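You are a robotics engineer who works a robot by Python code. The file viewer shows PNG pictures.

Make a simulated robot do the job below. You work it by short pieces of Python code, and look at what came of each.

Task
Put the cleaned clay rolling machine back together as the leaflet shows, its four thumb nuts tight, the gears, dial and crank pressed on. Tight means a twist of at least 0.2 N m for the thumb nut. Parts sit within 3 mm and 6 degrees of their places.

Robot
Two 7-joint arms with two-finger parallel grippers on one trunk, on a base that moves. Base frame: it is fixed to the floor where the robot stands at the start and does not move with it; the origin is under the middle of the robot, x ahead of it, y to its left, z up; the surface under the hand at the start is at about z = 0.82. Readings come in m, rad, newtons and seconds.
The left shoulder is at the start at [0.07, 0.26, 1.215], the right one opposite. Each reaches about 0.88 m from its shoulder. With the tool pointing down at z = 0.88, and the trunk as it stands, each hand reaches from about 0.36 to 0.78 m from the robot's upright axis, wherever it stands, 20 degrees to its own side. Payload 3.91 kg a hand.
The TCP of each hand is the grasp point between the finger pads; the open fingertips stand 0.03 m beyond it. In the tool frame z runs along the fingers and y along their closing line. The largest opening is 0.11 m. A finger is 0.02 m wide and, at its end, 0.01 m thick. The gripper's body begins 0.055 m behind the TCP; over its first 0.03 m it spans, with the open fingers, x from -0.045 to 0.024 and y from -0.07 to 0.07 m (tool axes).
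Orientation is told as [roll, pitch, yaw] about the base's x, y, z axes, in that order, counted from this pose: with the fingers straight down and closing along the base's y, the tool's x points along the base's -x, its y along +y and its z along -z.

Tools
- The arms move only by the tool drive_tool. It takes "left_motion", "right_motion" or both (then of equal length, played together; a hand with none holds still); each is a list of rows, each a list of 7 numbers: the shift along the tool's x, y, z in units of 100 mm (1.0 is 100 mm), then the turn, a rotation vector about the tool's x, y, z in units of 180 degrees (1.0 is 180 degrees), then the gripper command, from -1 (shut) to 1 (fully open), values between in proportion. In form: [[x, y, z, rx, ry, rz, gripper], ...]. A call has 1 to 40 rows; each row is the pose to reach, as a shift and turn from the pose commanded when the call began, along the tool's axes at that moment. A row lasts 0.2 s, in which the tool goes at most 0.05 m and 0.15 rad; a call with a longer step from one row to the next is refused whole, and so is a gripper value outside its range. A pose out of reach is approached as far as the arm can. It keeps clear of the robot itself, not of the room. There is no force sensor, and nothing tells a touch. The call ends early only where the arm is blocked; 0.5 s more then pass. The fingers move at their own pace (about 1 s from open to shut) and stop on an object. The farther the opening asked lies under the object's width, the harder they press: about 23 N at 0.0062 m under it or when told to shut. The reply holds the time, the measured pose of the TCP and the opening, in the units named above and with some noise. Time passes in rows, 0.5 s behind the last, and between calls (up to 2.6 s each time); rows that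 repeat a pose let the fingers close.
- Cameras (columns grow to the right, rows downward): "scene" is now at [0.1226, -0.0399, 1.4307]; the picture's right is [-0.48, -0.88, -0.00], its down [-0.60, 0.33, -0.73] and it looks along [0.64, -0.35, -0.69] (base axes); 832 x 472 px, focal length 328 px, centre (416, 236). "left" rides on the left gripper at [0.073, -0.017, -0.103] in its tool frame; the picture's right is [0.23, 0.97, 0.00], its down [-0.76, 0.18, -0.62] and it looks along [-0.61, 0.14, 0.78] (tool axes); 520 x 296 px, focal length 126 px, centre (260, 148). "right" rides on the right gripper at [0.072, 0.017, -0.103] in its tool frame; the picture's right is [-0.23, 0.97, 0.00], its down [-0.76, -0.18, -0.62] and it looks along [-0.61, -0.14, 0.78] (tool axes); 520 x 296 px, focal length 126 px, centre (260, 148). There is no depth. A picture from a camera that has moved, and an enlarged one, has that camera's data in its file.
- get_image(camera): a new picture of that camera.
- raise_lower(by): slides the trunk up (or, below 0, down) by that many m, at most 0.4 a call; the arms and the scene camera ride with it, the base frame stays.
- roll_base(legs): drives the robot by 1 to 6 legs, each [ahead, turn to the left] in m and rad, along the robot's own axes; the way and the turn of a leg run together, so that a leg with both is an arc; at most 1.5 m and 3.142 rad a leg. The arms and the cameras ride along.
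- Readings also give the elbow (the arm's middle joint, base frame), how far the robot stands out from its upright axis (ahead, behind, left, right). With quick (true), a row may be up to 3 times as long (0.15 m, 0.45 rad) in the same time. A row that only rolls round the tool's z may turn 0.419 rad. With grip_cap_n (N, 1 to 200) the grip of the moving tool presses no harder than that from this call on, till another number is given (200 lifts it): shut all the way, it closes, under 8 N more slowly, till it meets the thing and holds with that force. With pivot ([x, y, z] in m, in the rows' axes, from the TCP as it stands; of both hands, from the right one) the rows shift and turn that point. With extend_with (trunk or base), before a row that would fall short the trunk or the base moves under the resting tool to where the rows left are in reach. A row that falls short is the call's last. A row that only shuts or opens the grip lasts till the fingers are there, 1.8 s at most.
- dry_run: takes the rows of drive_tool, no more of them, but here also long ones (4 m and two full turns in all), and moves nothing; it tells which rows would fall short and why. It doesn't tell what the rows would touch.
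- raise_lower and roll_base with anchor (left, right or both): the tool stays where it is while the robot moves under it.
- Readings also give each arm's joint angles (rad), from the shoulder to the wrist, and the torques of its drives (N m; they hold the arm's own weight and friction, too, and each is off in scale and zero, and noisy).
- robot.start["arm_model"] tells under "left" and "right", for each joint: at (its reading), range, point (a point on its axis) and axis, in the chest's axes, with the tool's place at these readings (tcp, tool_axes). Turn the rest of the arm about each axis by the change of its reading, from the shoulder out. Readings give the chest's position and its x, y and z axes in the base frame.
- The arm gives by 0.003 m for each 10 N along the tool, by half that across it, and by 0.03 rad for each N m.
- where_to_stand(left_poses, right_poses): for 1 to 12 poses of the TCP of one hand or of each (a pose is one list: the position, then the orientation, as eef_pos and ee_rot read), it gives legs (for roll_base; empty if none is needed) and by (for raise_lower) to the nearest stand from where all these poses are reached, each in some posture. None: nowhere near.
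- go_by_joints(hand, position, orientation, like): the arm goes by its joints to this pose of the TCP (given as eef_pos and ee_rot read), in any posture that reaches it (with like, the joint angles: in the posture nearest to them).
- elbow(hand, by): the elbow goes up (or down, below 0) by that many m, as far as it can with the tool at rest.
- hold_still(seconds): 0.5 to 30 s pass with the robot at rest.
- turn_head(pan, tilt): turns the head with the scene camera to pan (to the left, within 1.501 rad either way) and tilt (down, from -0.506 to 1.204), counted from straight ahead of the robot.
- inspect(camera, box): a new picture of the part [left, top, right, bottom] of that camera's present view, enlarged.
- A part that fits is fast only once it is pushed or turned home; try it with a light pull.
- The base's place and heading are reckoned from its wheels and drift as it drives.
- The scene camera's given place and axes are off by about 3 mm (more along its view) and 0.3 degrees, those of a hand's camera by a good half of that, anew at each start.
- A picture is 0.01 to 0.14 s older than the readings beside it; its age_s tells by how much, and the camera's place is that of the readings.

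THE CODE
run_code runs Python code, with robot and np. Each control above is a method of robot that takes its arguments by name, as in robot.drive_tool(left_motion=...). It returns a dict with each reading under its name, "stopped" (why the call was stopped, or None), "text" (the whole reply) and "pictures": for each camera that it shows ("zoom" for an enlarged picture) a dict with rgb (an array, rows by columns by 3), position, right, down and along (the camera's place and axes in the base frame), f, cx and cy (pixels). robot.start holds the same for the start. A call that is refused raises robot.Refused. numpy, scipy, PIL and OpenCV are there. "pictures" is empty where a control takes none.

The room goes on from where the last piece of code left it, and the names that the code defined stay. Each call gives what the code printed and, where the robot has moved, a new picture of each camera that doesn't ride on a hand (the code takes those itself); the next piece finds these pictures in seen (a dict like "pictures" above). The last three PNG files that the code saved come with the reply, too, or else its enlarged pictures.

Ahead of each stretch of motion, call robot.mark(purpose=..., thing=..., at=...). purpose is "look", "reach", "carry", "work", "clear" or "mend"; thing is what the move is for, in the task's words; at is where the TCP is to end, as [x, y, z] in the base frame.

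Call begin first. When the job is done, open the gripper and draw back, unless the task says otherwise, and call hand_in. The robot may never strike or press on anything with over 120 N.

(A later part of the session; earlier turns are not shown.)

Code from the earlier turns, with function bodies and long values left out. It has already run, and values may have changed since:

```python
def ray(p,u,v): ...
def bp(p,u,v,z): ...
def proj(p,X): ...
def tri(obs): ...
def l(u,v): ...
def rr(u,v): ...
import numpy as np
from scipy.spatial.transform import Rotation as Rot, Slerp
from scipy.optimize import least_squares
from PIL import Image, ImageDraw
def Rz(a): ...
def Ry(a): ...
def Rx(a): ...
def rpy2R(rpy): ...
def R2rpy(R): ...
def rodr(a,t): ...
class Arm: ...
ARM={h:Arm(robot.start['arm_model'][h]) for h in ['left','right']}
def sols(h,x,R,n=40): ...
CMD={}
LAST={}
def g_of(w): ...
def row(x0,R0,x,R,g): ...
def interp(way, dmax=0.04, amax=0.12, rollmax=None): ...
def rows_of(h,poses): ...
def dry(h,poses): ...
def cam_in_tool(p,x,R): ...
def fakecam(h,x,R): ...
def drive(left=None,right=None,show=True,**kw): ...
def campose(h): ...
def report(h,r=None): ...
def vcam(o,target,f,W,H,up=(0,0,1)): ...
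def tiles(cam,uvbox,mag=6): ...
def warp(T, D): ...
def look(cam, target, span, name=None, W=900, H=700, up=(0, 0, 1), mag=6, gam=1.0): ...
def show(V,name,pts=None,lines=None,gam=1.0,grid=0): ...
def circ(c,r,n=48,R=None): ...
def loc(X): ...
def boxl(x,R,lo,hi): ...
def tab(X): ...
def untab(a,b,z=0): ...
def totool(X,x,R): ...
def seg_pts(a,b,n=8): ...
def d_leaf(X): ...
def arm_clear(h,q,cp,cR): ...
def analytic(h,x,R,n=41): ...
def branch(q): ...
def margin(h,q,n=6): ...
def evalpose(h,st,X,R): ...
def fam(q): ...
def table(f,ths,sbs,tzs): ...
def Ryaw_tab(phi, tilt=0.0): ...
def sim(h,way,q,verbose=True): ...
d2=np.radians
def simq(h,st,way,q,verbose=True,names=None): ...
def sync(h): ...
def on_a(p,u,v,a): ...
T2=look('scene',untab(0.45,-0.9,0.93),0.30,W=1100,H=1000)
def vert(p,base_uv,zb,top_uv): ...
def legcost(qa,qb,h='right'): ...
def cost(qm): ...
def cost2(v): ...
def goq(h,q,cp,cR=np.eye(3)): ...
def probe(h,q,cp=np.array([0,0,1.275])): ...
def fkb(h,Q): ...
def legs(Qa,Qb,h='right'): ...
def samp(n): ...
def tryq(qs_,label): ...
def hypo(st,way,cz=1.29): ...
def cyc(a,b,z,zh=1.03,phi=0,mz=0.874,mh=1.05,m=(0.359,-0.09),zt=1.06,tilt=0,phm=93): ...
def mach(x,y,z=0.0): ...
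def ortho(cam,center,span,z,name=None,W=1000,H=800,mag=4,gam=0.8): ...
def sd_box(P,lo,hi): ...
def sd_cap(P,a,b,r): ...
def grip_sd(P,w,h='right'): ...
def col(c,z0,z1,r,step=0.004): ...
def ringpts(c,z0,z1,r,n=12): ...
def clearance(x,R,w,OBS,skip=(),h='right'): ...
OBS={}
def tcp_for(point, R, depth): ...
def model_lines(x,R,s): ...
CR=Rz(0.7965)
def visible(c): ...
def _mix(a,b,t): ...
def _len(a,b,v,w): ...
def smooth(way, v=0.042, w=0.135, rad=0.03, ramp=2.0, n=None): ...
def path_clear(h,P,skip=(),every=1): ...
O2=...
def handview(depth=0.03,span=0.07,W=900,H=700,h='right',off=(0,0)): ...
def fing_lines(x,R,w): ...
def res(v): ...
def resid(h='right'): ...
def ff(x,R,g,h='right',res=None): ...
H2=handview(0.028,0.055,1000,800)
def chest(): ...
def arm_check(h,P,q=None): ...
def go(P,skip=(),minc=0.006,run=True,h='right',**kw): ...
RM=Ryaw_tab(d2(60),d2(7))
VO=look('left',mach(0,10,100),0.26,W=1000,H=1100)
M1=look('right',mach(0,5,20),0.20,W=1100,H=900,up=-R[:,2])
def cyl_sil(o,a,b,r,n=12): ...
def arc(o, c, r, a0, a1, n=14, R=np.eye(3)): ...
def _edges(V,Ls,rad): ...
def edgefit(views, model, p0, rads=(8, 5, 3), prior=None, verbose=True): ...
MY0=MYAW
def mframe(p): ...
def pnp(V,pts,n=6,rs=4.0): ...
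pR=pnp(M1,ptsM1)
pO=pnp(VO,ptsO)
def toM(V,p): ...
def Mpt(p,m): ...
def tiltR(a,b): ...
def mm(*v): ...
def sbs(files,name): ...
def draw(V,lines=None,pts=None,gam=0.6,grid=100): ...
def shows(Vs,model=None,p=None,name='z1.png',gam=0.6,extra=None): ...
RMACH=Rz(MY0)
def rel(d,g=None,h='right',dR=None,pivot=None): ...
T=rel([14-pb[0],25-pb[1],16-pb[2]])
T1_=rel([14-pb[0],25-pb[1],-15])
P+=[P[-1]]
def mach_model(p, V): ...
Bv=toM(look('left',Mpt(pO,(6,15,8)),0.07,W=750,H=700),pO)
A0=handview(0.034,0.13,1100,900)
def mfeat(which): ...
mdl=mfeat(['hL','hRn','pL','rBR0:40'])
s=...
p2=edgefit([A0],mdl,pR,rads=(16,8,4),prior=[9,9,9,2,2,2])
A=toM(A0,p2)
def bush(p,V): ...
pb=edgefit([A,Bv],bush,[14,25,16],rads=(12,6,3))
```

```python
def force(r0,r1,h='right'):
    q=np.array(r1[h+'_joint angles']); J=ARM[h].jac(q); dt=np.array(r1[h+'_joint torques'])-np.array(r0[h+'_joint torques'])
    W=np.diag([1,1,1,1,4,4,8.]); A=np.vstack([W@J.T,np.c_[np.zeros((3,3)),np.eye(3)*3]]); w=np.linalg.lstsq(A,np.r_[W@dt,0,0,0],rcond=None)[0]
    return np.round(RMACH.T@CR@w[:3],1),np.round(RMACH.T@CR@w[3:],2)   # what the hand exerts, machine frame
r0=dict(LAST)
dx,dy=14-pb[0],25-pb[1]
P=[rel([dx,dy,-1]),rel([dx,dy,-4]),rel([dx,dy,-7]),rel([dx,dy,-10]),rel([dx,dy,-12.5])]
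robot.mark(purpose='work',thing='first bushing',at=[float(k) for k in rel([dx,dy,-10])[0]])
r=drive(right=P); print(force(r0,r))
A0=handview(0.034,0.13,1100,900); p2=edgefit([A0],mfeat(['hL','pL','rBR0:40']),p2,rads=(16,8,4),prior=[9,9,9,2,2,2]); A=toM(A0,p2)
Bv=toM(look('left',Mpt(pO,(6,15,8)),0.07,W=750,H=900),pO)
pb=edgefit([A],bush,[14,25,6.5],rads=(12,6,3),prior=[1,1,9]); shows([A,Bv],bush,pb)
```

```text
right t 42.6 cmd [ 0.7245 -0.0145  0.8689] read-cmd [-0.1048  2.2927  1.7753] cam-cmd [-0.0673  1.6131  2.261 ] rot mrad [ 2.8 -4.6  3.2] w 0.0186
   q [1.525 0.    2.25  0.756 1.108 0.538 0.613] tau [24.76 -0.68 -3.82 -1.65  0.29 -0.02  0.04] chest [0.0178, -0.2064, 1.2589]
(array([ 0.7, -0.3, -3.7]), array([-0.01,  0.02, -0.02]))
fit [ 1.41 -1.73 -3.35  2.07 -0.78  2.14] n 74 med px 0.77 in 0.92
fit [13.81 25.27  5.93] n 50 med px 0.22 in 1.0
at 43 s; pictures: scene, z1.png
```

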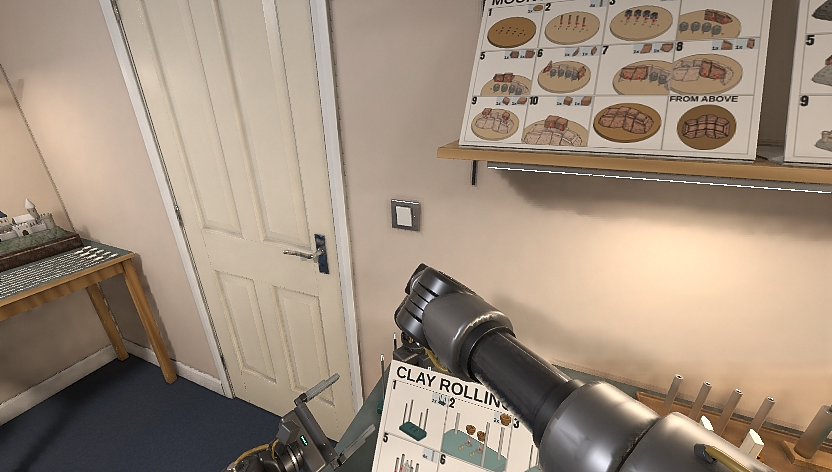

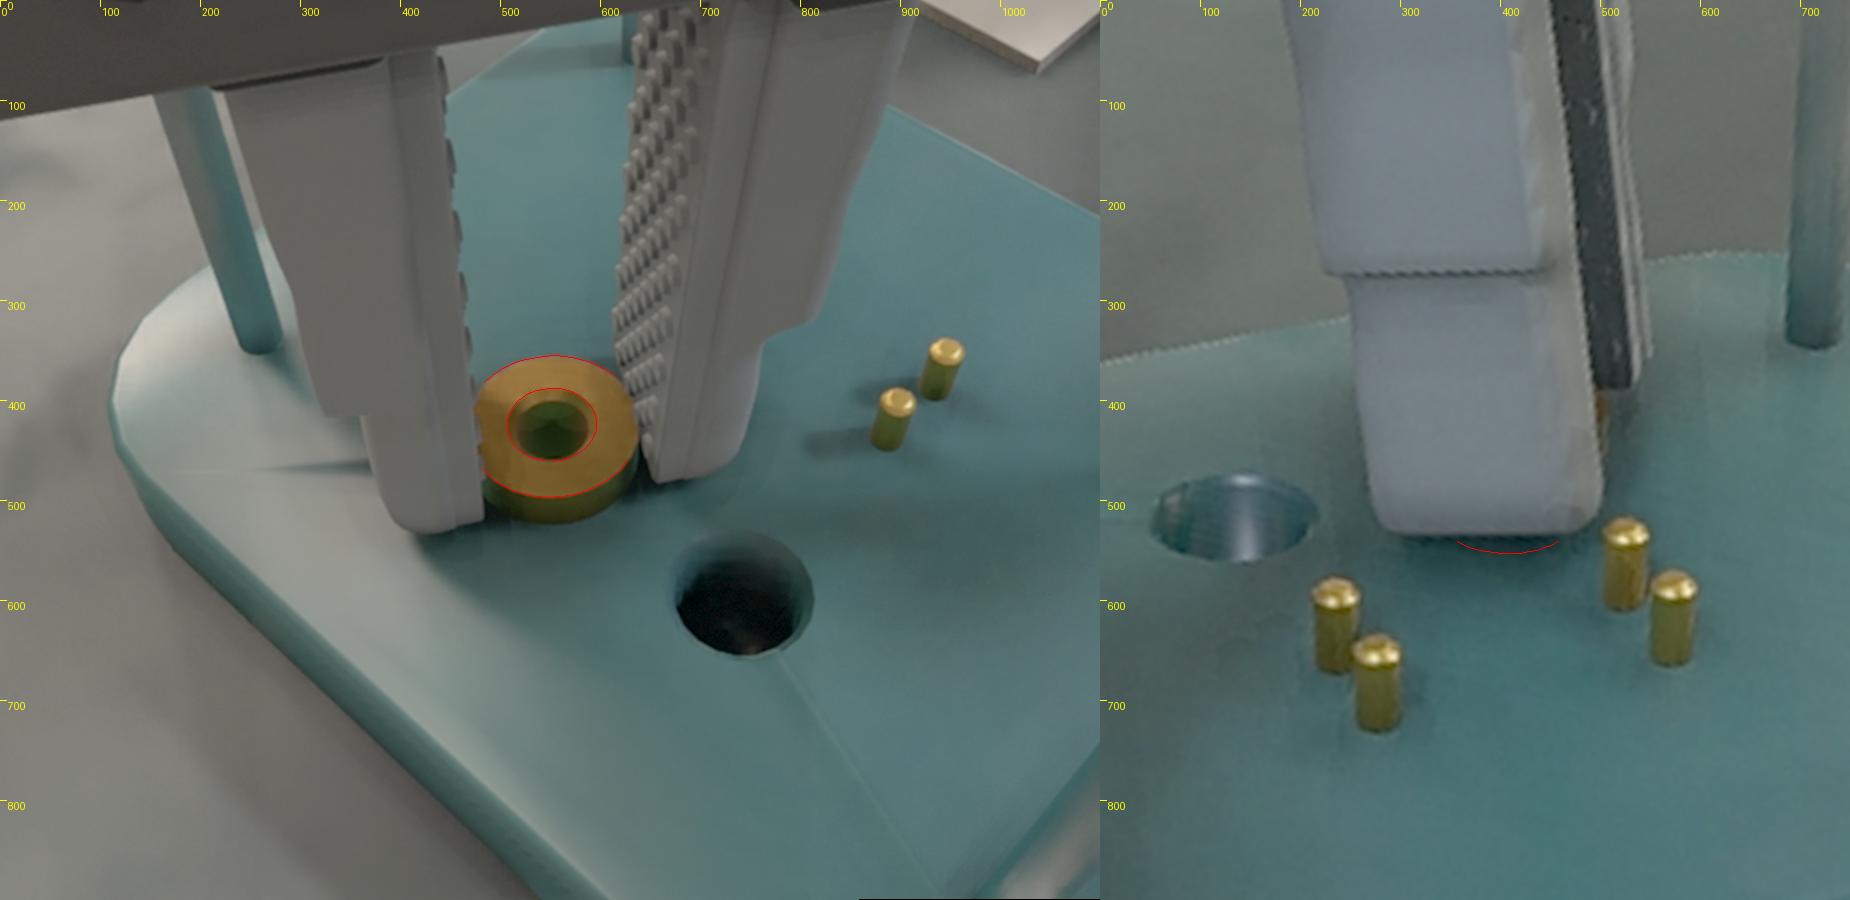

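```python
b4=bp(O2,535,277,0.8395); b1=bp(O2,401,328,0.8395); print(tab(b4),tab(b1))
for n,uv in dict(t1=(86,192),t2=(225,192),t4=(503,192)).items(): print(n,tab(bp(O2,*uv,0.8265)))
for n,uv in dict(s1=(113,537),s1b=(146,537),s2=(308,537),s2b=(341,537)).items(): print(n,tab(bp(O2,*uv,0.8265)))
print({n:np.round(tab(OBS[n][:,:3].mean(0)),4) for n in ('t1','t2','t3','t4','s1','s2')})
OBS['b4']=ringpts(b4,0.826,0.84,0.01); OBS['b1']=ringpts(b1,0.826,0.84,0.01)
for tl in (-6,-4,-3):
    print('L',tl,sorted([(clearance(tcp_for(Mpt(pR,(-14,25,2)),Ryaw_tab(d2(phi),d2(tl)),0.0295),Ryaw_tab(d2(phi),d2(tl)),0.028,OBS),phi) for phi in range(-60,200,3)],key=lambda r:-r[0][0])[:4])
    for bn,b in (('b4',b4),('b1',b1)):
        print(bn,tl,sorted([(clearance(tcp_for(b-[0,0,.004],Ryaw_tab(d2(phi),d2(tl)),0.0295),Ryaw_tab(d2(phi),d2(tl)),0.030,OBS,skip=(bn,)),phi) for phi in range(-160,170,4)],key=lambda r:-r[0][0])[:7])
```

```text
[ 0.4739 -0.7978  0.8395] [ 0.457  -0.7533  0.8395]
t1 [ 0.5141 -0.6517  0.8265]
t2 [ 0.5141 -0.7009  0.8265]
t4 [ 0.5141 -0.7992  0.8265]
s1 [ 0.392  -0.6612  0.8265]
s1b [ 0.392  -0.6729  0.8265]
s2 [ 0.392  -0.7302  0.8265]
s2b [ 0.392  -0.7419  0.8265]
{'t1': array([ 0.5165, -0.65  ,  0.89  ]), 't2': array([ 0.5168, -0.7006,  0.89  ]), 't3': array([ 0.5172, -0.751 ,  0.89  ]), 't4': array([ 0.5175, -0.8015,  0.89  ]), 's1': array([ 0.4037, -0.665 ,  0.889 ]), 's2': array([ 0.4037, -0.736 ,  0.889 ])}
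L -6 [((0.0094, 'rBL', 'brk'), 63), ((0.0091, 'rBR', 'body'), 60), ((0.0074, 'rBL', 'brk'), 66), ((0.0068, 'rBR', 'bump'), 129)]
b4 -6 [((0.0113, 't4', 'cam'), 32), ((0.0113, 't4', 'body'), 36), ((0.0109, 't3', 'body'), -12), ((0.0108, 't4', 'cam'), -8), ((0.0099, 't4', 'cam'), 28), ((0.0093, 't4', 'cam'), -4), ((0.0092, 't4', 'body'), 40)]
b1 -6 [((0.0062, 't3', 'body'), 148), ((0.0038, 't3', 'body'), 144), ((0.0034, 't3', 'bump'), -148), ((0.0033, 't3', 'bump'), 152), ((0.0014, 's2', 'body'), -144), ((0.0011, 't3', 'body'), 140), ((-0.0003, 't3', 'bump'), 156)]
L -4 [((0.0111, 'rBR', 'body'), 57), ((0.0103, 'rBL', 'brk'), 60), ((0.0084, 'rBR', 'body'), 54), ((0.0083, 'rBL', 'brk'), 63)]
b4 -4 [((0.0113, 'b1', 'tip'), -8), ((0.0109, 't4', 'ring'), 28), ((0.0104, 't4', 'cam'), 24), ((0.0104, 't4', 'body'), 32), ((0.0101, 't4', 'cam'), -4), ((0.0091, 't4', 'cam'), 20), ((0.009, 't4', 'cam'), 0)]
b1 -4 [((0.008, 't3', 'body'), 144), ((0.0069, 't3', 'bump'), 148), ((0.0053, 't3', 'body'), 140), ((0.0033, 't3', 'bump'), 152), ((0.0024, 't3', 'body'), 136), ((0.0005, 's2', 'body'), -148), ((-0.0001, 't3', 'bump'), -152)]
L -3 [((0.0094, 'rBL', 'ring'), 60), ((0.0093, 'rBL', 'ring'), 57), ((0.0092, 'rBL', 'ring'), 54), ((0.0078, 'rBR', 'body'), 51)]
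b4 -3 [((0.0101, 't4', 'ring'), -8), ((0.01, 't4', 'ring'), -4), ((0.0097, 't4', 'cam'), 0), ((0.0095, 't4', 'ring'), 20), ((0.0093, 't4', 'ring'), 24), ((0.0092, 't4', 'cam'), 4), ((0.0091, 't4', 'cam'), 16)]
b1 -3 [((0.0101, 't3', 'body'), 144), ((0.0074, 't3', 'body'), 140), ((0.0069, 't3', 'bump'), 148), ((0.0045, 't3', 'body'), 136), ((0.0033, 't3', 'bump'), 152), ((0.0015, 't3', 'body'), 132), ((-0.0001, 't3', 'bump'), -152)]
at 43 s; pictures: none, as the robot has not moved
```

```python
x,R,_=campose('right'); off=R.T@(Mpt(p2,pb)-x); print('in hand',off*1e3)
print('was at',H2['x']+H2['R']@off)
OBS['bR']=ringpts(Mpt(pR,(14,25,0)),0.84,0.846,0.01)
RB=Ryaw_tab(d2(28),d2(-4)); XB=tcp_for(b4-[0,0,.004],RB,0.0295)
x0,R0_,_=CMD['right']; go_=g_of(0.029)
P=[(x0+[0,0,0.002],R0_,go_),(x0+[0,0,0.002],R0_,go_)]
way=[P[-1],(np.r_[x0[:2],1.06],R0_,go_),(untab(0.37,-0.42,1.05),Ryaw_tab(d2(45),0),go_),(untab(0.42,-0.70,1.03),Ryaw_tab(d2(30),d2(-3)),go_),(np.r_[XB[:2],1.02],RB,g_of(0.031)),(np.r_[XB[:2],0.965],RB,g_of(0.031))]
P+=smooth(way,rad=[0.03,0.1,0.06,0.025])
robot.mark(purpose='reach',thing='second bushing',at=[float(k) for k in XB])
r=go(P,skip=('bR',),minc=0.005)
if r:
    O3=ortho('right',b4,0.24,0.836,'z1.png',W=960,H=900)
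    VO=look('left',Mpt(pO,(0,10,5)),0.09,W=900,H=500); draw(toM(VO,pO),lines=[circ(mm(14,25,6),.01)]).save('z2.png')
```

```text
in hand [-0.5189 -0.4078 28.9001]
was at [ 0.5969 -0.5798  0.8372]
27 rows (0.0075, 'rBR', 'bump', 0) {'q': array([ 1.97,  1.18,  1.77,  1.01,  1.17,  0.36, -0.22]), 'err': np.float64(0.0), 'leaf': np.float64(0.061), 'shelf': np.float64(0.019), 'marg': np.float64(0.12)} every row is in reach
right t 48.8 cmd [ 0.7231 -0.7071  0.965 ] read-cmd [ 0.9519  3.3211 -1.6   ] cam-cmd [ 0.6126  0.8749 -0.0975] rot mrad [ 1.9 -4.8 -2.3] w 0.0313
   q [ 2.033  1.173  1.78   1.042  1.101  0.391 -0.272] tau [  3.77 -12.57  -5.08  -2.45   0.12  -0.27   0.04] chest [0.0199, -0.2065, 1.26]
at 49 s; pictures: scene, z1.png, z2.png
```

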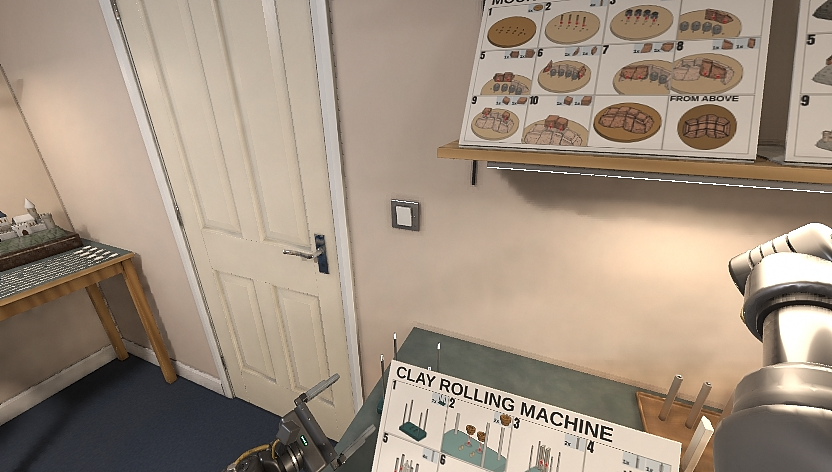

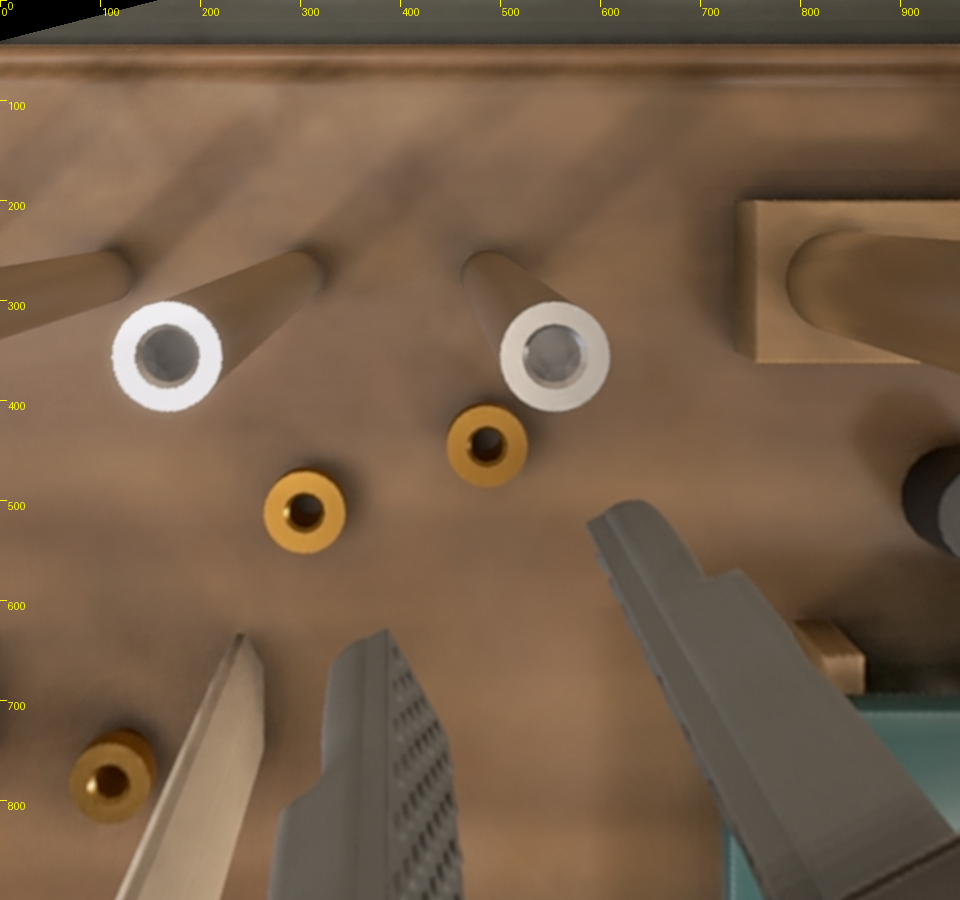

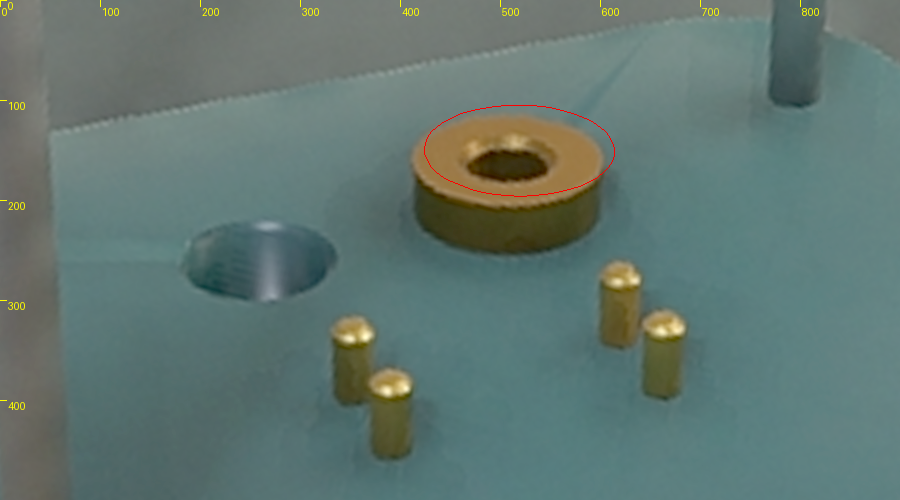

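```python
b4=bp(O3,487,445.5,0.837); b1=bp(O3,305,512,0.837); b2=bp(O3,111,782,0.837); t3=bp(O3,167,356,0.950); t4=bp(O3,555,356,0.950)
print([np.round(tab(k),4) for k in (b4,b1,b2,t3,t4,bp(O3,491,276,0.824),bp(O3,299,276,0.824),bp(O3,107,276,0.824))])
OBS['t3']=ringpts(t3,0.824,0.953,0.0072,8); OBS['t4']=ringpts(t4,0.824,0.953,0.0072,8); OBS['b1']=ringpts(b1,0.824,0.838,0.01)
print([(phi,clearance(tcp_for(b4-[0,0,.0012],Ryaw_tab(d2(phi),d2(-4)),0.0295),Ryaw_tab(d2(phi),d2(-4)),0.030,OBS,skip=('b4',))) for phi in range(20,42,3)])
XB=tcp_for(b4-[0,0,.0012],RB,0.0295); print(XB)
rs=(np.array([0.0006,0.0014,0.0]),resid()[1]); g0=CMD['right'][2]
T=ff(XB,RB,g0,res=rs)
P=smooth([CMD['right'],(T[0]+[0,0,0.085],T[1],g0),T],v=0.025,rad=0.004); P+=[P[-1],(T[0],T[1],-1.0)]
r=go(P,skip=('b4',),minc=0.007)
if r:
    H2=handview(0.028,0.05,700,600); draw(H2,lines=[circ(H2['x']+H2['R']@off,.01)]).save('z1.png')
```

```text
[array([ 0.4753, -0.7995,  0.837 ]), array([ 0.4588, -0.7542,  0.837 ]), array([ 0.3916, -0.7059,  0.837 ]), array([ 0.5166, -0.7501,  0.95  ]), array([ 0.5166, -0.8004,  0.95  ]), array([ 0.5164, -0.8015,  0.824 ]), array([ 0.5164, -0.7511,  0.824 ]), array([ 0.5164, -0.7006,  0.824 ])]
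[(20, (0.0115, 't4', 'cam')), (23, (0.0118, 't4', 'ring')), (26, (0.0117, 't4', 'ring')), (29, (0.0109, 't4', 'body')), (32, (0.0098, 't4', 'body')), (35, (0.0085, 't4', 'body')), (38, (0.0071, 't4', 'body')), (41, (0.0057, 't4', 'body'))]
[ 0.7243 -0.709   0.8652]
9 rows (0.0116, 't4', 'ring', 6) {'q': array([ 1.71,  1.31,  2.37,  0.92,  0.8 ,  0.48, -0.41]), 'err': np.float64(0.0), 'leaf': np.float64(0.114), 'shelf': np.float64(0.064), 'marg': np.float64(0.2)} every row is in reach
right t 51.1 cmd [ 0.7237 -0.7104  0.8652] read-cmd [ 2.2407  2.2949 -1.9281] cam-cmd [ 0.7009  1.2496 -0.4463] rot mrad [ 1.3 -1.  -1.3] w 0.0183
   q [ 1.707  1.307  2.367  0.923  0.803  0.476 -0.398] tau [ 3.21 -4.17 -3.26 -3.14  0.19 -0.24  0.04] chest [0.02, -0.2067, 1.26]
at 51 s; pictures: scene, z1.png
```

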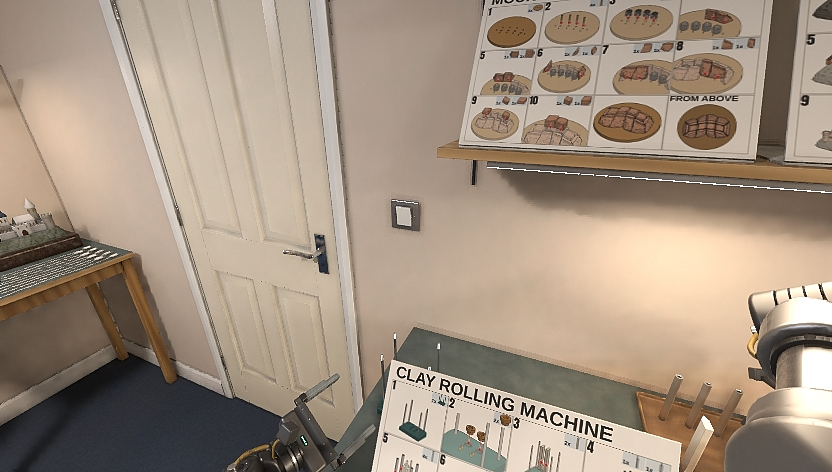

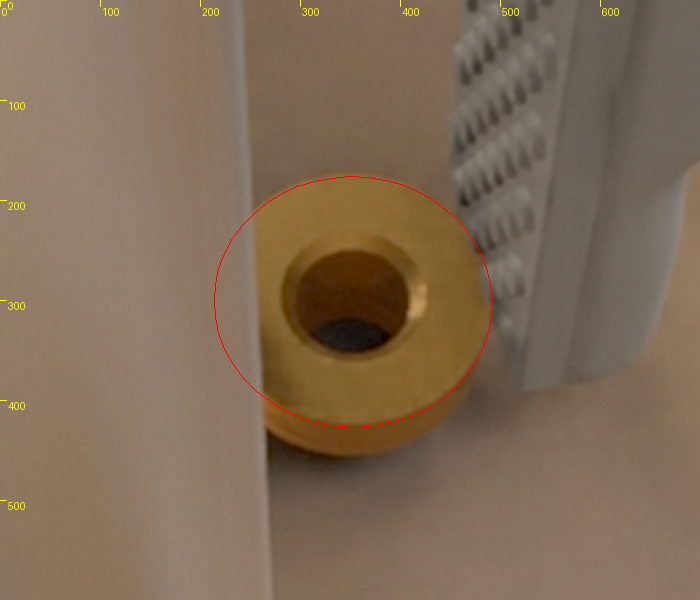

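```python
del OBS['b4']
MCA=np.array([0.724,-0.0138,0.8814])+RM@off-RMACH@mm(13.36,24.41,15.84); print(MCA)   # machine origin in commanded coordinates
def mc(*m): return MCA+RMACH@mm(*m)
for n,(x_,y) in dict(rBL=(-54,37),rBR=(54,37),rFL=(-54,-37),rFR=(54,-37)).items(): OBS[n]=col(mc(x_,y,0),0.84,MCA[2]+0.153,0.003)
OBS['bR']=ringpts(mc(14,25,0),0.835,MCA[2]+0.006,0.01)
def held_clear(P,pts,rad,skip=()):
    best=(1,None,0)
    for i,(x,R,g) in enumerate(P):
        W=x+np.array(pts)@R.T
        for n,O in OBS.items():
            if n in skip: continue
            d=(np.linalg.norm(O[:,None,:3]-W[None],axis=2)-O[:,3:4]).min()-rad
            if d<best[0]: best=(round(float(d),4),n,i)
    return best
def dense(P,h='right'): return interp([CMD[h]]+list(P),0.008,0.05)
RM2=Ryaw_tab(d2(58),d2(-4)); XM=mc(-14,25,17)-RM2@off
x0,R0_,_=CMD['right']
way=[CMD['right'],(np.r_[x0[:2],1.015],R0_,-1),(untab(0.37,-0.60,1.015),Ryaw_tab(d2(38),d2(-4)),-1),(untab(0.35,-0.30,1.02),Ryaw_tab(d2(50),d2(-4)),-1),(np.r_[XM[:2],1.06],RM2,-1),(np.r_[XM[:2],0.97],RM2,-1)]
P=smooth(way,rad=[0.03,0.08,0.06,0.025],ramp=2)[:-1]; P+=smooth([P[-1],(XM,RM2,-1)],v=0.02,ramp=1.5)
print(held_clear(dense(P),[off+[0,0,.006]],0.012),path_clear('right',dense(P)))
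robot.mark(purpose='carry',thing='second bushing',at=[float(k) for k in XM])
r=go(P,minc=0.006)
def regO(which,center=(0,5,20),span=0.16,rads=(12,6,3)):
    global pO
    V=look('left',Mpt(pO,center),span,W=1000,H=800); pO=edgefit([V],mfeat(which),pO,rads=rads,prior=[3,3,3,.3,.3,.3]); return V
if r:
    A0=handview(0.034,0.14,1100,900); Bv=look('left',Mpt(pO,(-4,15,8)),0.09,W=750,H=900)
    shows([A0],mfeat(['hLn','pL','pR','rBL0:40']),pR); shows([Bv],mfeat(['hLn','pL','pR','rBL0:40']),pO,'z2.png')
```

```text
[ 0.6981 -0.0011  0.8369]
(0.0073, 'bR', 150) (0.011, 'bR', 'tip', 150)
31 rows (0.011, 'bR', 'tip', 30) {'q': array([ 1.58, -0.14,  2.16,  1.04,  1.02,  0.23,  0.53]), 'err': np.float64(0.0), 'leaf': np.float64(0.061), 'shelf': np.float64(0.025), 'marg': np.float64(0.18)} every row is in reach
right t 57.7 cmd [0.7236 0.0091 0.8828] read-cmd [ 1.0191  3.0968 -1.2045] cam-cmd [0.9113 1.9368 0.0377] rot mrad [-1.8 -1.  -1.4] w 0.0183
   q [ 1.595 -0.134  2.203  1.042  0.986  0.264  0.51 ] tau [26.59 -0.31 -5.39 -2.02  0.06 -0.11  0.08] chest [0.0193, -0.206, 1.2591]
at 58 s; pictures: scene, z1.png, z2.png
```

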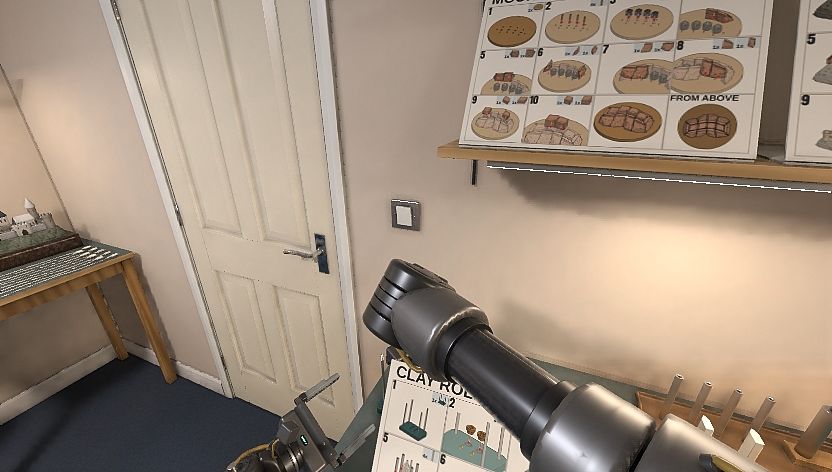

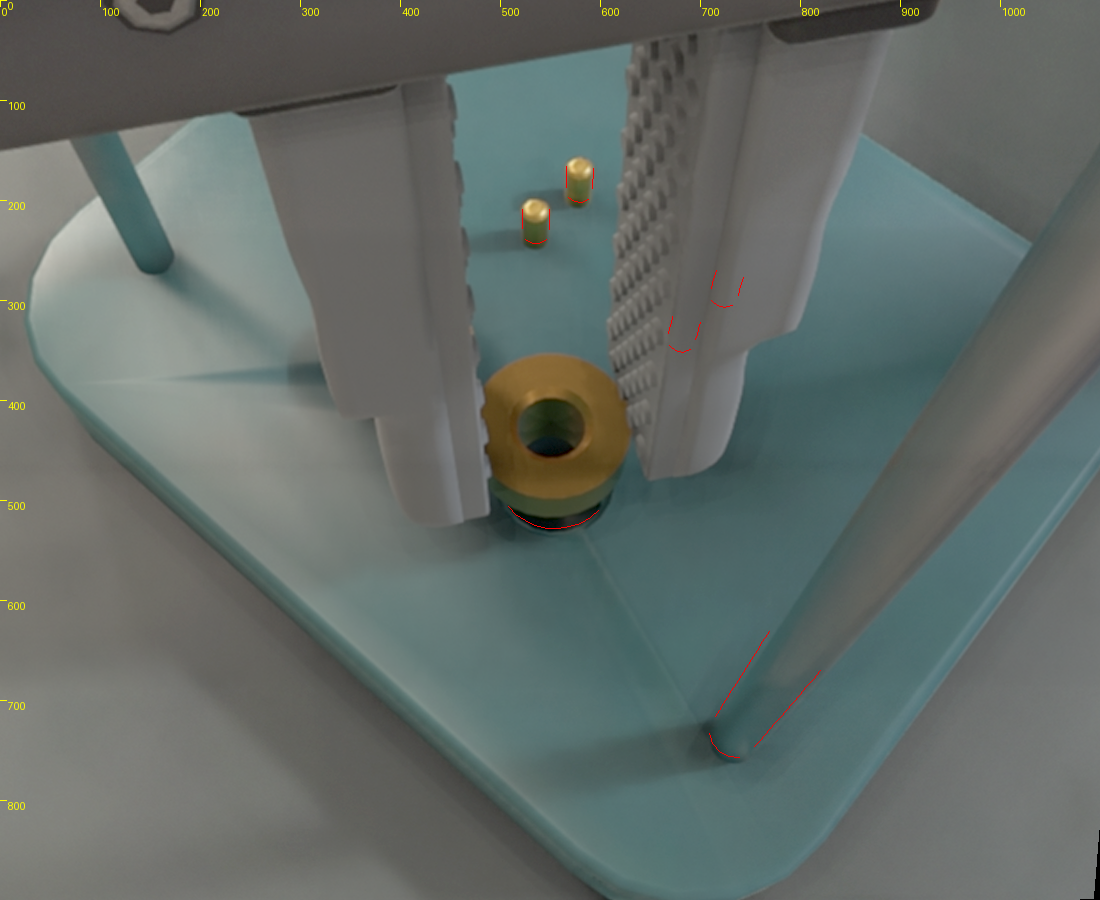

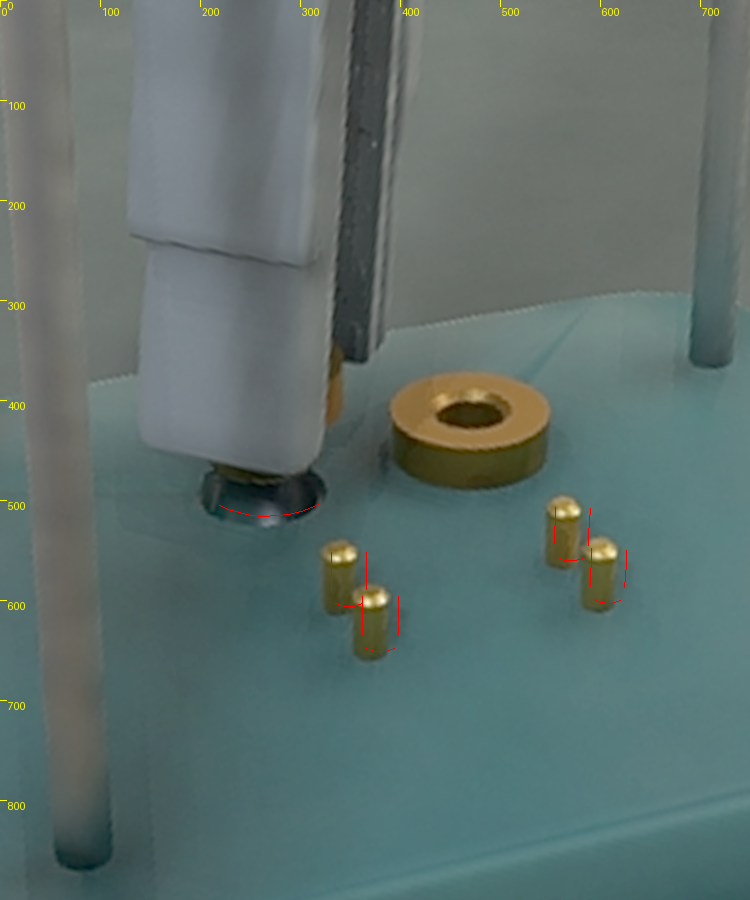

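```python
print(Bv['src']['position'],Bv['src']['along'],VO['src']['position'],VO['src']['along'])
p2=edgefit([A0],mfeat(['pR','rBL0:40','rBR0:20']),pR,rads=(10,6,3),prior=[3,3,3,2,2,2])
pO=edgefit([Bv],mfeat(['pL','pR','rFL0:60','rBR0:40']),pO+[0,1,-1,0,0,0],rads=(12,6,3),prior=[3,3,3,.3,.3,.3])
A=toM(A0,p2); Bm=toM(Bv,pO)
pb=edgefit([A,Bm],bush,[-14,25,17],rads=(8,5,3)); shows([A,Bm],bush,pb,extra=lambda V:mach_model(None,V))
```

```text
[0.4511 0.1328 1.0115] [ 0.7787 -0.2055 -0.5928] [0.4512 0.1327 1.0114] [ 0.7786 -0.2056 -0.5929]
fit [ 1.98 -1.4  -3.99  1.97 -0.95  2.41] n 70 med px 0.59 in 1.0
fit [ 0.16  1.14 -1.64  0.7   1.5   0.24] n 98 med px 0.5 in 1.0
fit [-13.66  25.26  17.3 ] n 62 med px 0.32 in 1.0
at 58 s; pictures: z1.png
```

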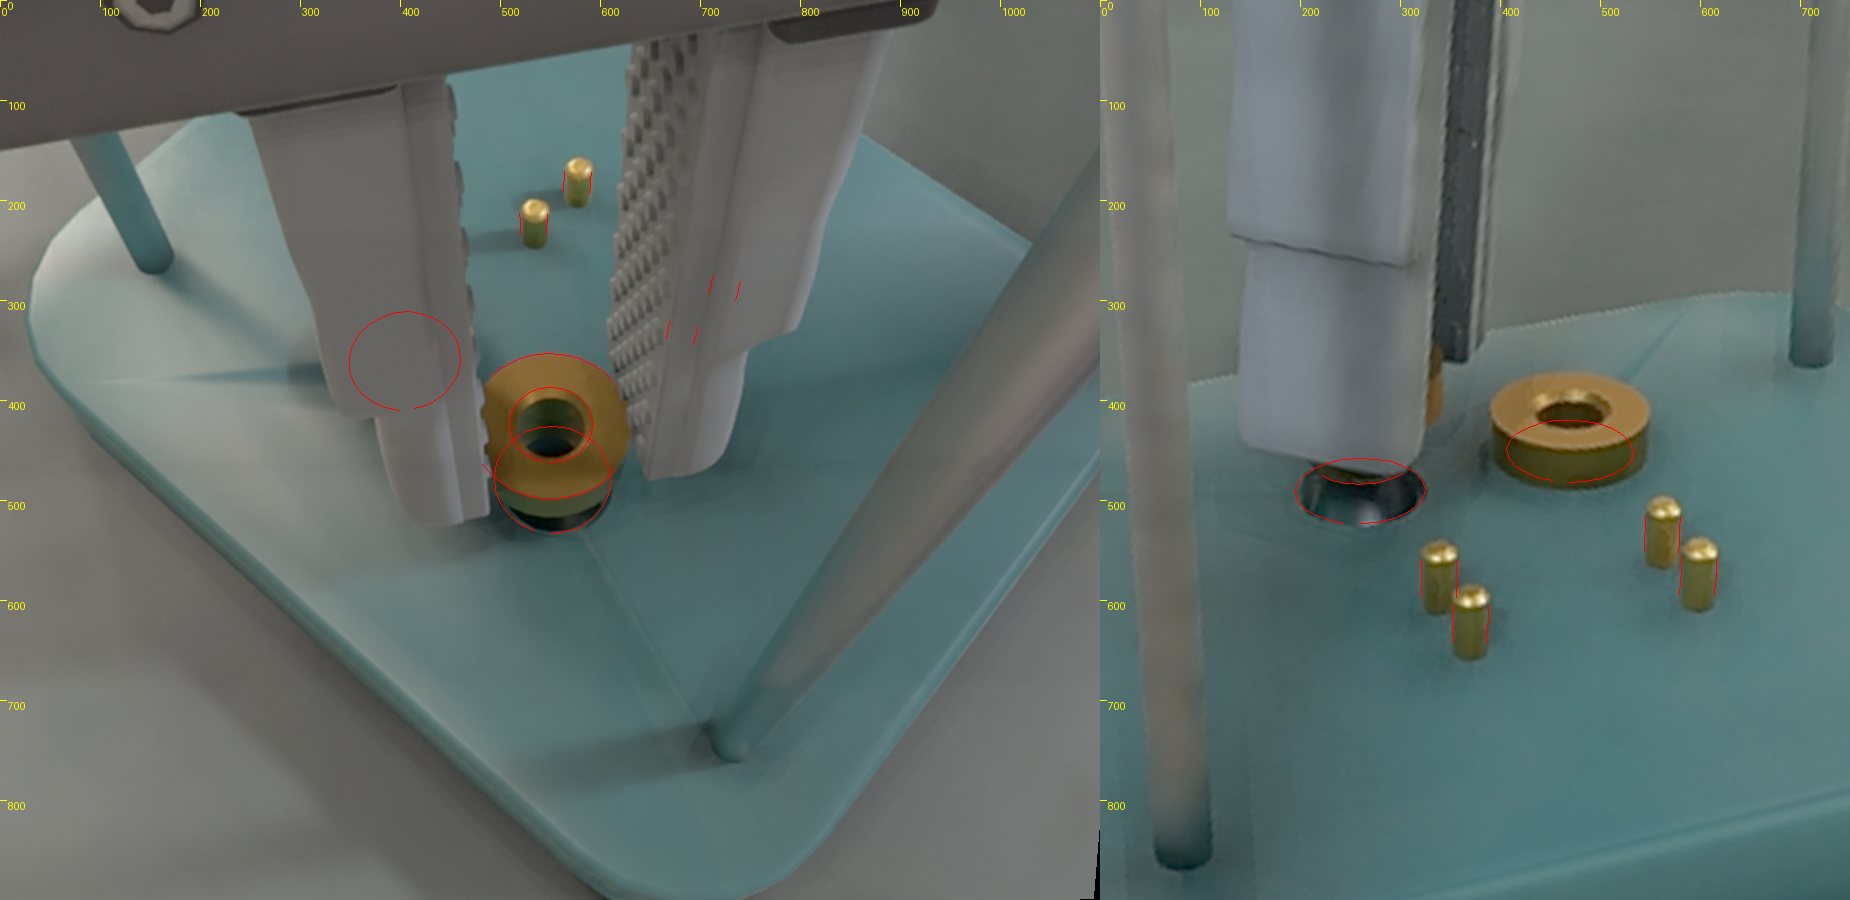

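```python
r0=dict(LAST); dx,dy=-14-pb[0],25-pb[1]
P=[rel([dx,dy,z]) for z in (-1.5,-4.5,-8,-11,-13.8)]
robot.mark(purpose='work',thing='second bushing',at=[float(k) for k in rel([dx,dy,-11.3])[0]])
r=drive(right=P); print(force(r0,r))
A0=handview(0.034,0.14,1100,900); p2=edgefit([A0],mfeat(['pR','rBL0:40','rBR0:12']),p2,rads=(14,7,3),prior=[3,3,3,2,2,2]); A=toM(A0,p2)
pb=edgefit([A],bush,[-14,25,6.5],rads=(12,6,3),prior=[1,1,9]); shows([A],bush,pb,extra=lambda V:mach_model(None,V))
```

```text
right t 58.9 cmd [0.7234 0.0095 0.869 ] read-cmd [1.0496 3.0309 0.2955] cam-cmd [0.298  2.9624 1.0792] rot mrad [-0.6  0.6 -0.7] w 0.0183
   q [ 1.573 -0.126  2.21   1.016  0.972  0.262  0.518] tau [24.49 -0.13 -4.88 -1.85 -0.12 -0.25  0.02] chest [0.0194, -0.2059, 1.2591]
(array([-0.7,  1.1, -4.4]), array([-0.01,  0.03,  0.05]))
fit [ 1.14 -0.44 -4.71  2.13 -1.01  2.43] n 74 med px 0.57 in 1.0
fit [-14.44  25.43   6.31] n 49 med px 0.21 in 1.0
at 59 s; pictures: scene, z1.png
```

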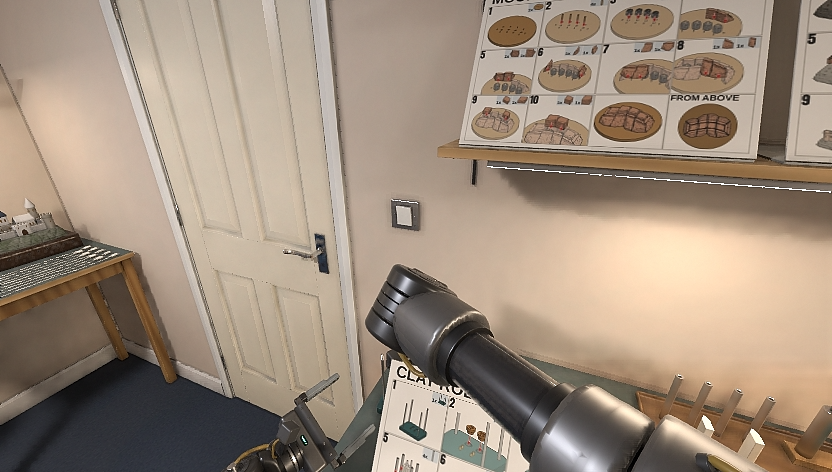

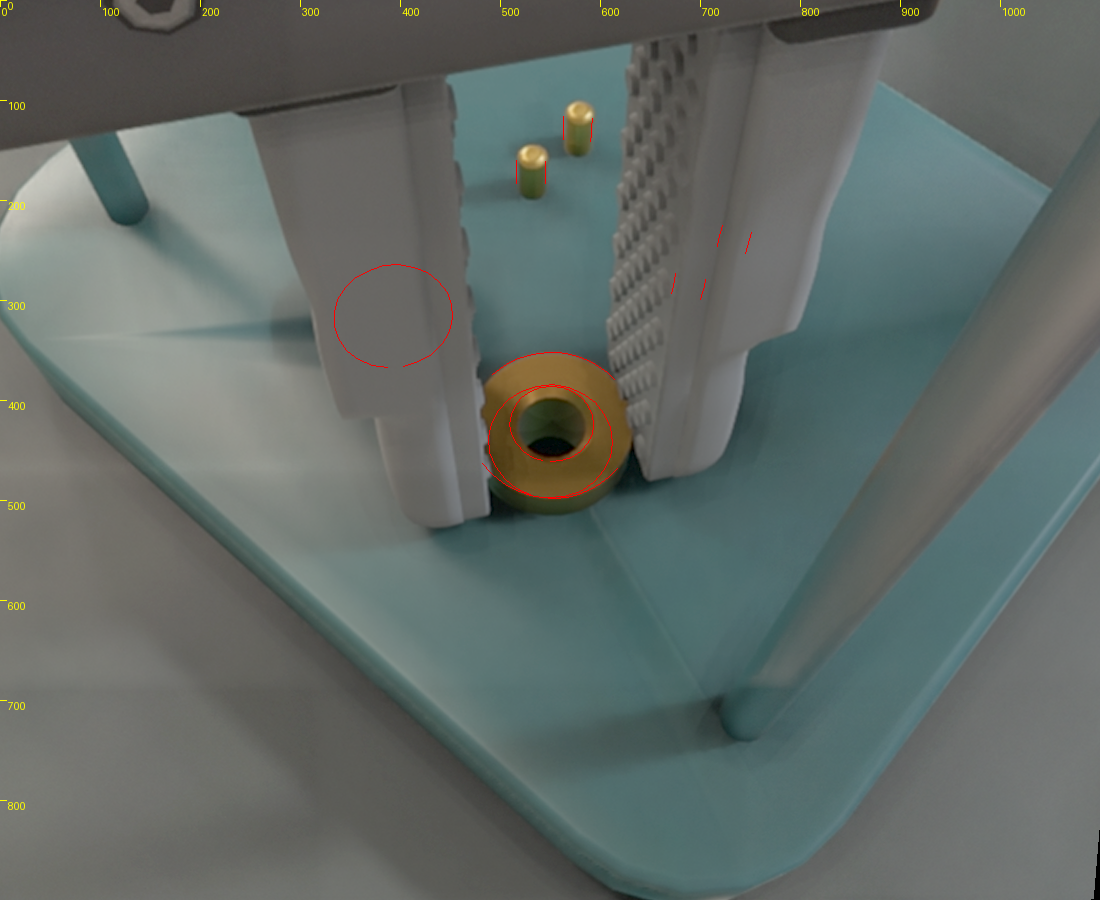

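```python
BIAS=np.array([0.0005,0.0017,0.0002])
OBS['bL']=ringpts(mc(-14,25,0),0.835,MCA[2]+0.006,0.01)
RS=Ryaw_tab(0,0); XS=untab(0.403,-0.666,0.996)-BIAS
x0,R0_,_=CMD['right']; go_=g_of(0.028)
P=[(x0+[0,0,0.002],R0_,go_),(x0+[0,0,0.002],R0_,go_)]
way=[P[-1],(np.r_[x0[:2],1.06],R0_,go_),(untab(0.34,-0.32,1.02),Ryaw_tab(d2(35),0),go_),(untab(0.37,-0.58,1.015),Ryaw_tab(d2(5),0),go_),(XS+[0,0,0.012],RS,go_),(XS,RS,go_)]
P+=smooth(way,rad=[0.03,0.08,0.04,0.01])
robot.mark(purpose='reach',thing='first scraper',at=[float(k) for k in XS-[0,0,0.036]])
r=go(P,skip=('bL',),minc=0.005)
if r:
    H1=handview(0.075,0.11,900,900); draw(H1).save('z1.png')
    V=regO(['pL','pR','rFL0:60','rBR0:40','rBL0:40','rFR0:40']); draw(toM(V,pO),lines=[circ(mm(14,25,6),.01),circ(mm(-14,25,6),.01)]).save('z2.png')
```

```text
23 rows (0.0036, 'bR', 'tip', 0) {'q': array([1.92, 0.72, 1.72, 1.7 , 1.15, 0.22, 0.08]), 'err': np.float64(0.0), 'leaf': np.float64(0.054), 'shelf': np.float64(0.026), 'marg': np.float64(0.19)} every row is in reach
NOT RUN
at 59 s; pictures: scene
```

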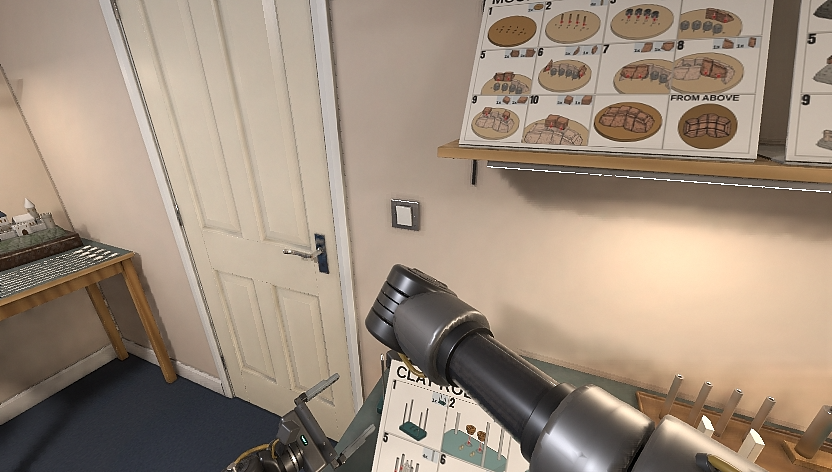

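```python
r=go(P,skip=('bL','bR'),minc=0.005)
if r:
    H1=handview(0.075,0.11,900,900); draw(H1).save('z1.png')
    V=regO(['pL','pR','rFL0:60','rBR0:40','rBL0:40','rFR0:40']); draw(toM(V,pO),lines=[circ(mm(14,25,6),.01),circ(mm(-14,25,6),.01)]).save('z2.png')
```

```text
23 rows (0.0111, 'rBL', 'ring', 0) {'q': array([1.92, 0.72, 1.72, 1.7 , 1.15, 0.22, 0.08]), 'err': np.float64(0.0), 'leaf': np.float64(0.054), 'shelf': np.float64(0.026), 'marg': np.float64(0.19)} every row is in reach
right t 64.0 cmd [ 0.6749 -0.5669  0.9958] read-cmd [ 0.7485  2.2309 -1.8   ] cam-cmd [ 1.9305  0.9941 -0.1366] rot mrad [-4.2  1.2  3.1] w 0.028
   q [1.937 0.716 1.733 1.702 1.129 0.22  0.075] tau [10.39 -7.96 -7.37 -0.87  0.07 -0.21  0.01] chest [0.0196, -0.2059, 1.2596]
fit [-0.1   1.27 -1.47  0.68  1.52  0.25] n 158 med px 0.36 in 1.0
at 64 s; pictures: scene, z1.png, z2.png
```

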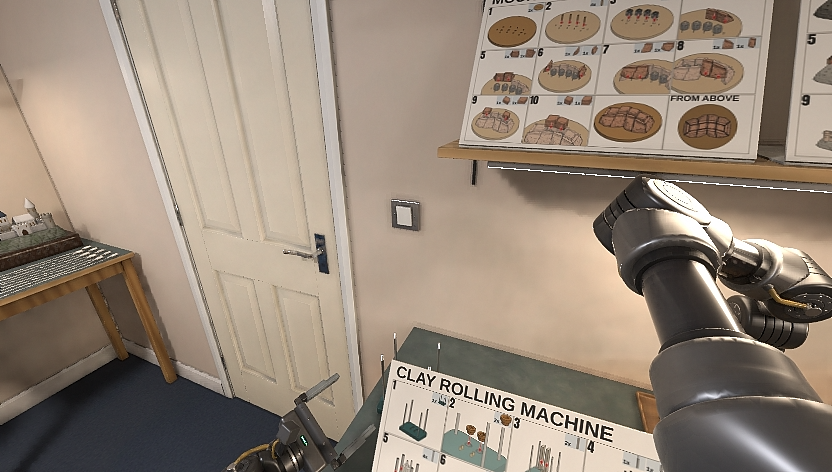

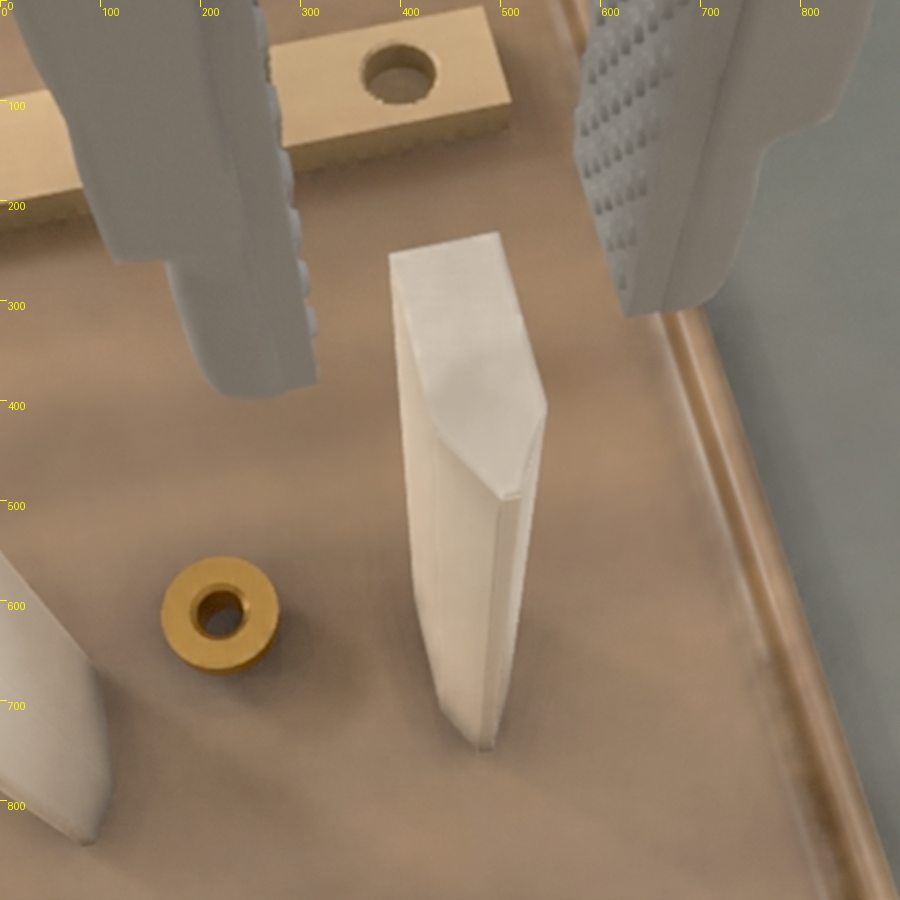

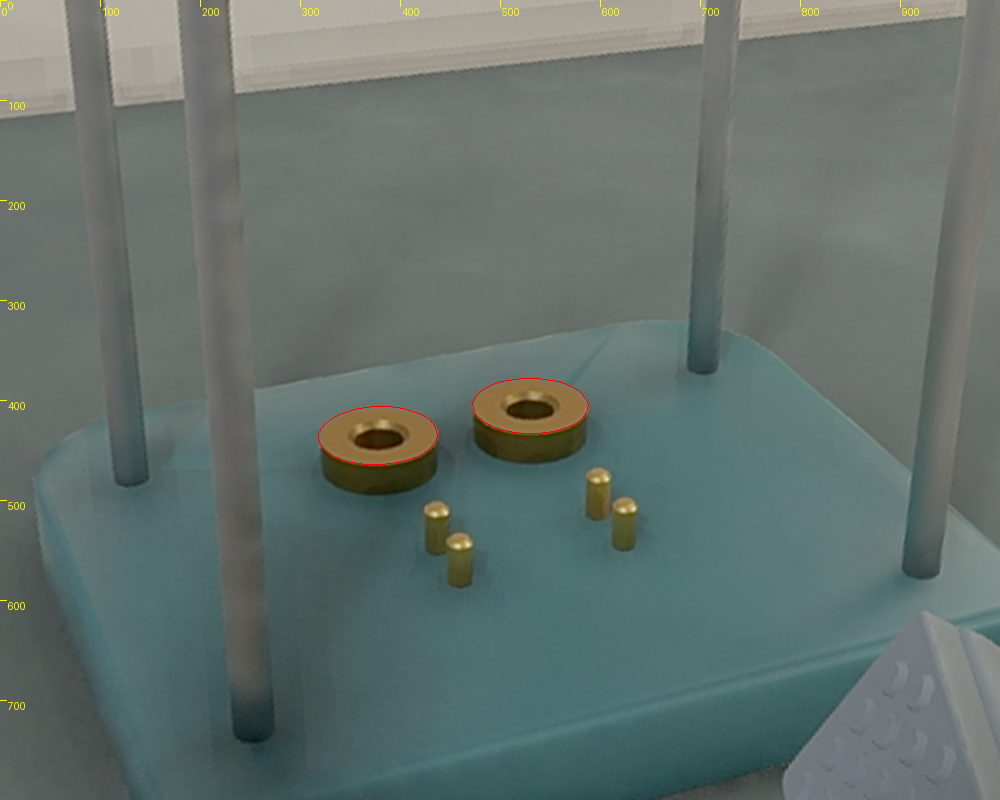

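```python
def res(p):
    c=untab(p[0]*1e-3,p[1]*1e-3,p[2]*1e-3); R=Rz(-0.155+p[3]*1e-3); f=lambda a,b,z=0:c+R@mm(a,b,z)
    pts=[(f(0,-6),(389.5,254)),(f(0,6),(499,232)),(f(p[4],6),(546,408)),(f(p[4],-6),(436,432)),(f(p[5],-p[6]),(501,497)),(f(p[5],p[6]),(520,493)),(f(p[5],0,-p[7]),(486,750))]
    return np.r_[np.concatenate([proj(H1,X)-uv for X,uv in pts]),(p[7]-125)/1]
f=least_squares(res,[392,-666,950,0,20.5,29,1,125]); print(f.x,np.round(f.fun,1)); ps=f.x
# roller diameter from the head picture
for V,u0,u1,v,X in ((T2,308,397,321,untab(.5192,-.8911,.962)),(T2,514.5,600.5,229,untab(.52,-.9725,.962)),(T2,336,365,280,untab(.5192,-.8911,.975)),(T2,89,141,456,untab(.52,-.8057,.954))):
    print((u1-u0)/V['f']*((X-V['position'])@V['along'])*1e3)
```

```text
[ 391.8935 -664.3627  948.6336   -3.4892   21.6141   30.1455    0.9941  125.139 ] [ 1.1 -0.1 -1.   0.1  0.8  0.2 -1.7  0.  -0.2 -0.1 -0.3 -0.2  2.1  0.1  0.1]
24.727310709508128
24.953426062743585
8.009739938657187
13.84051654511751
at 64 s; pictures: none, as the robot has not moved
```

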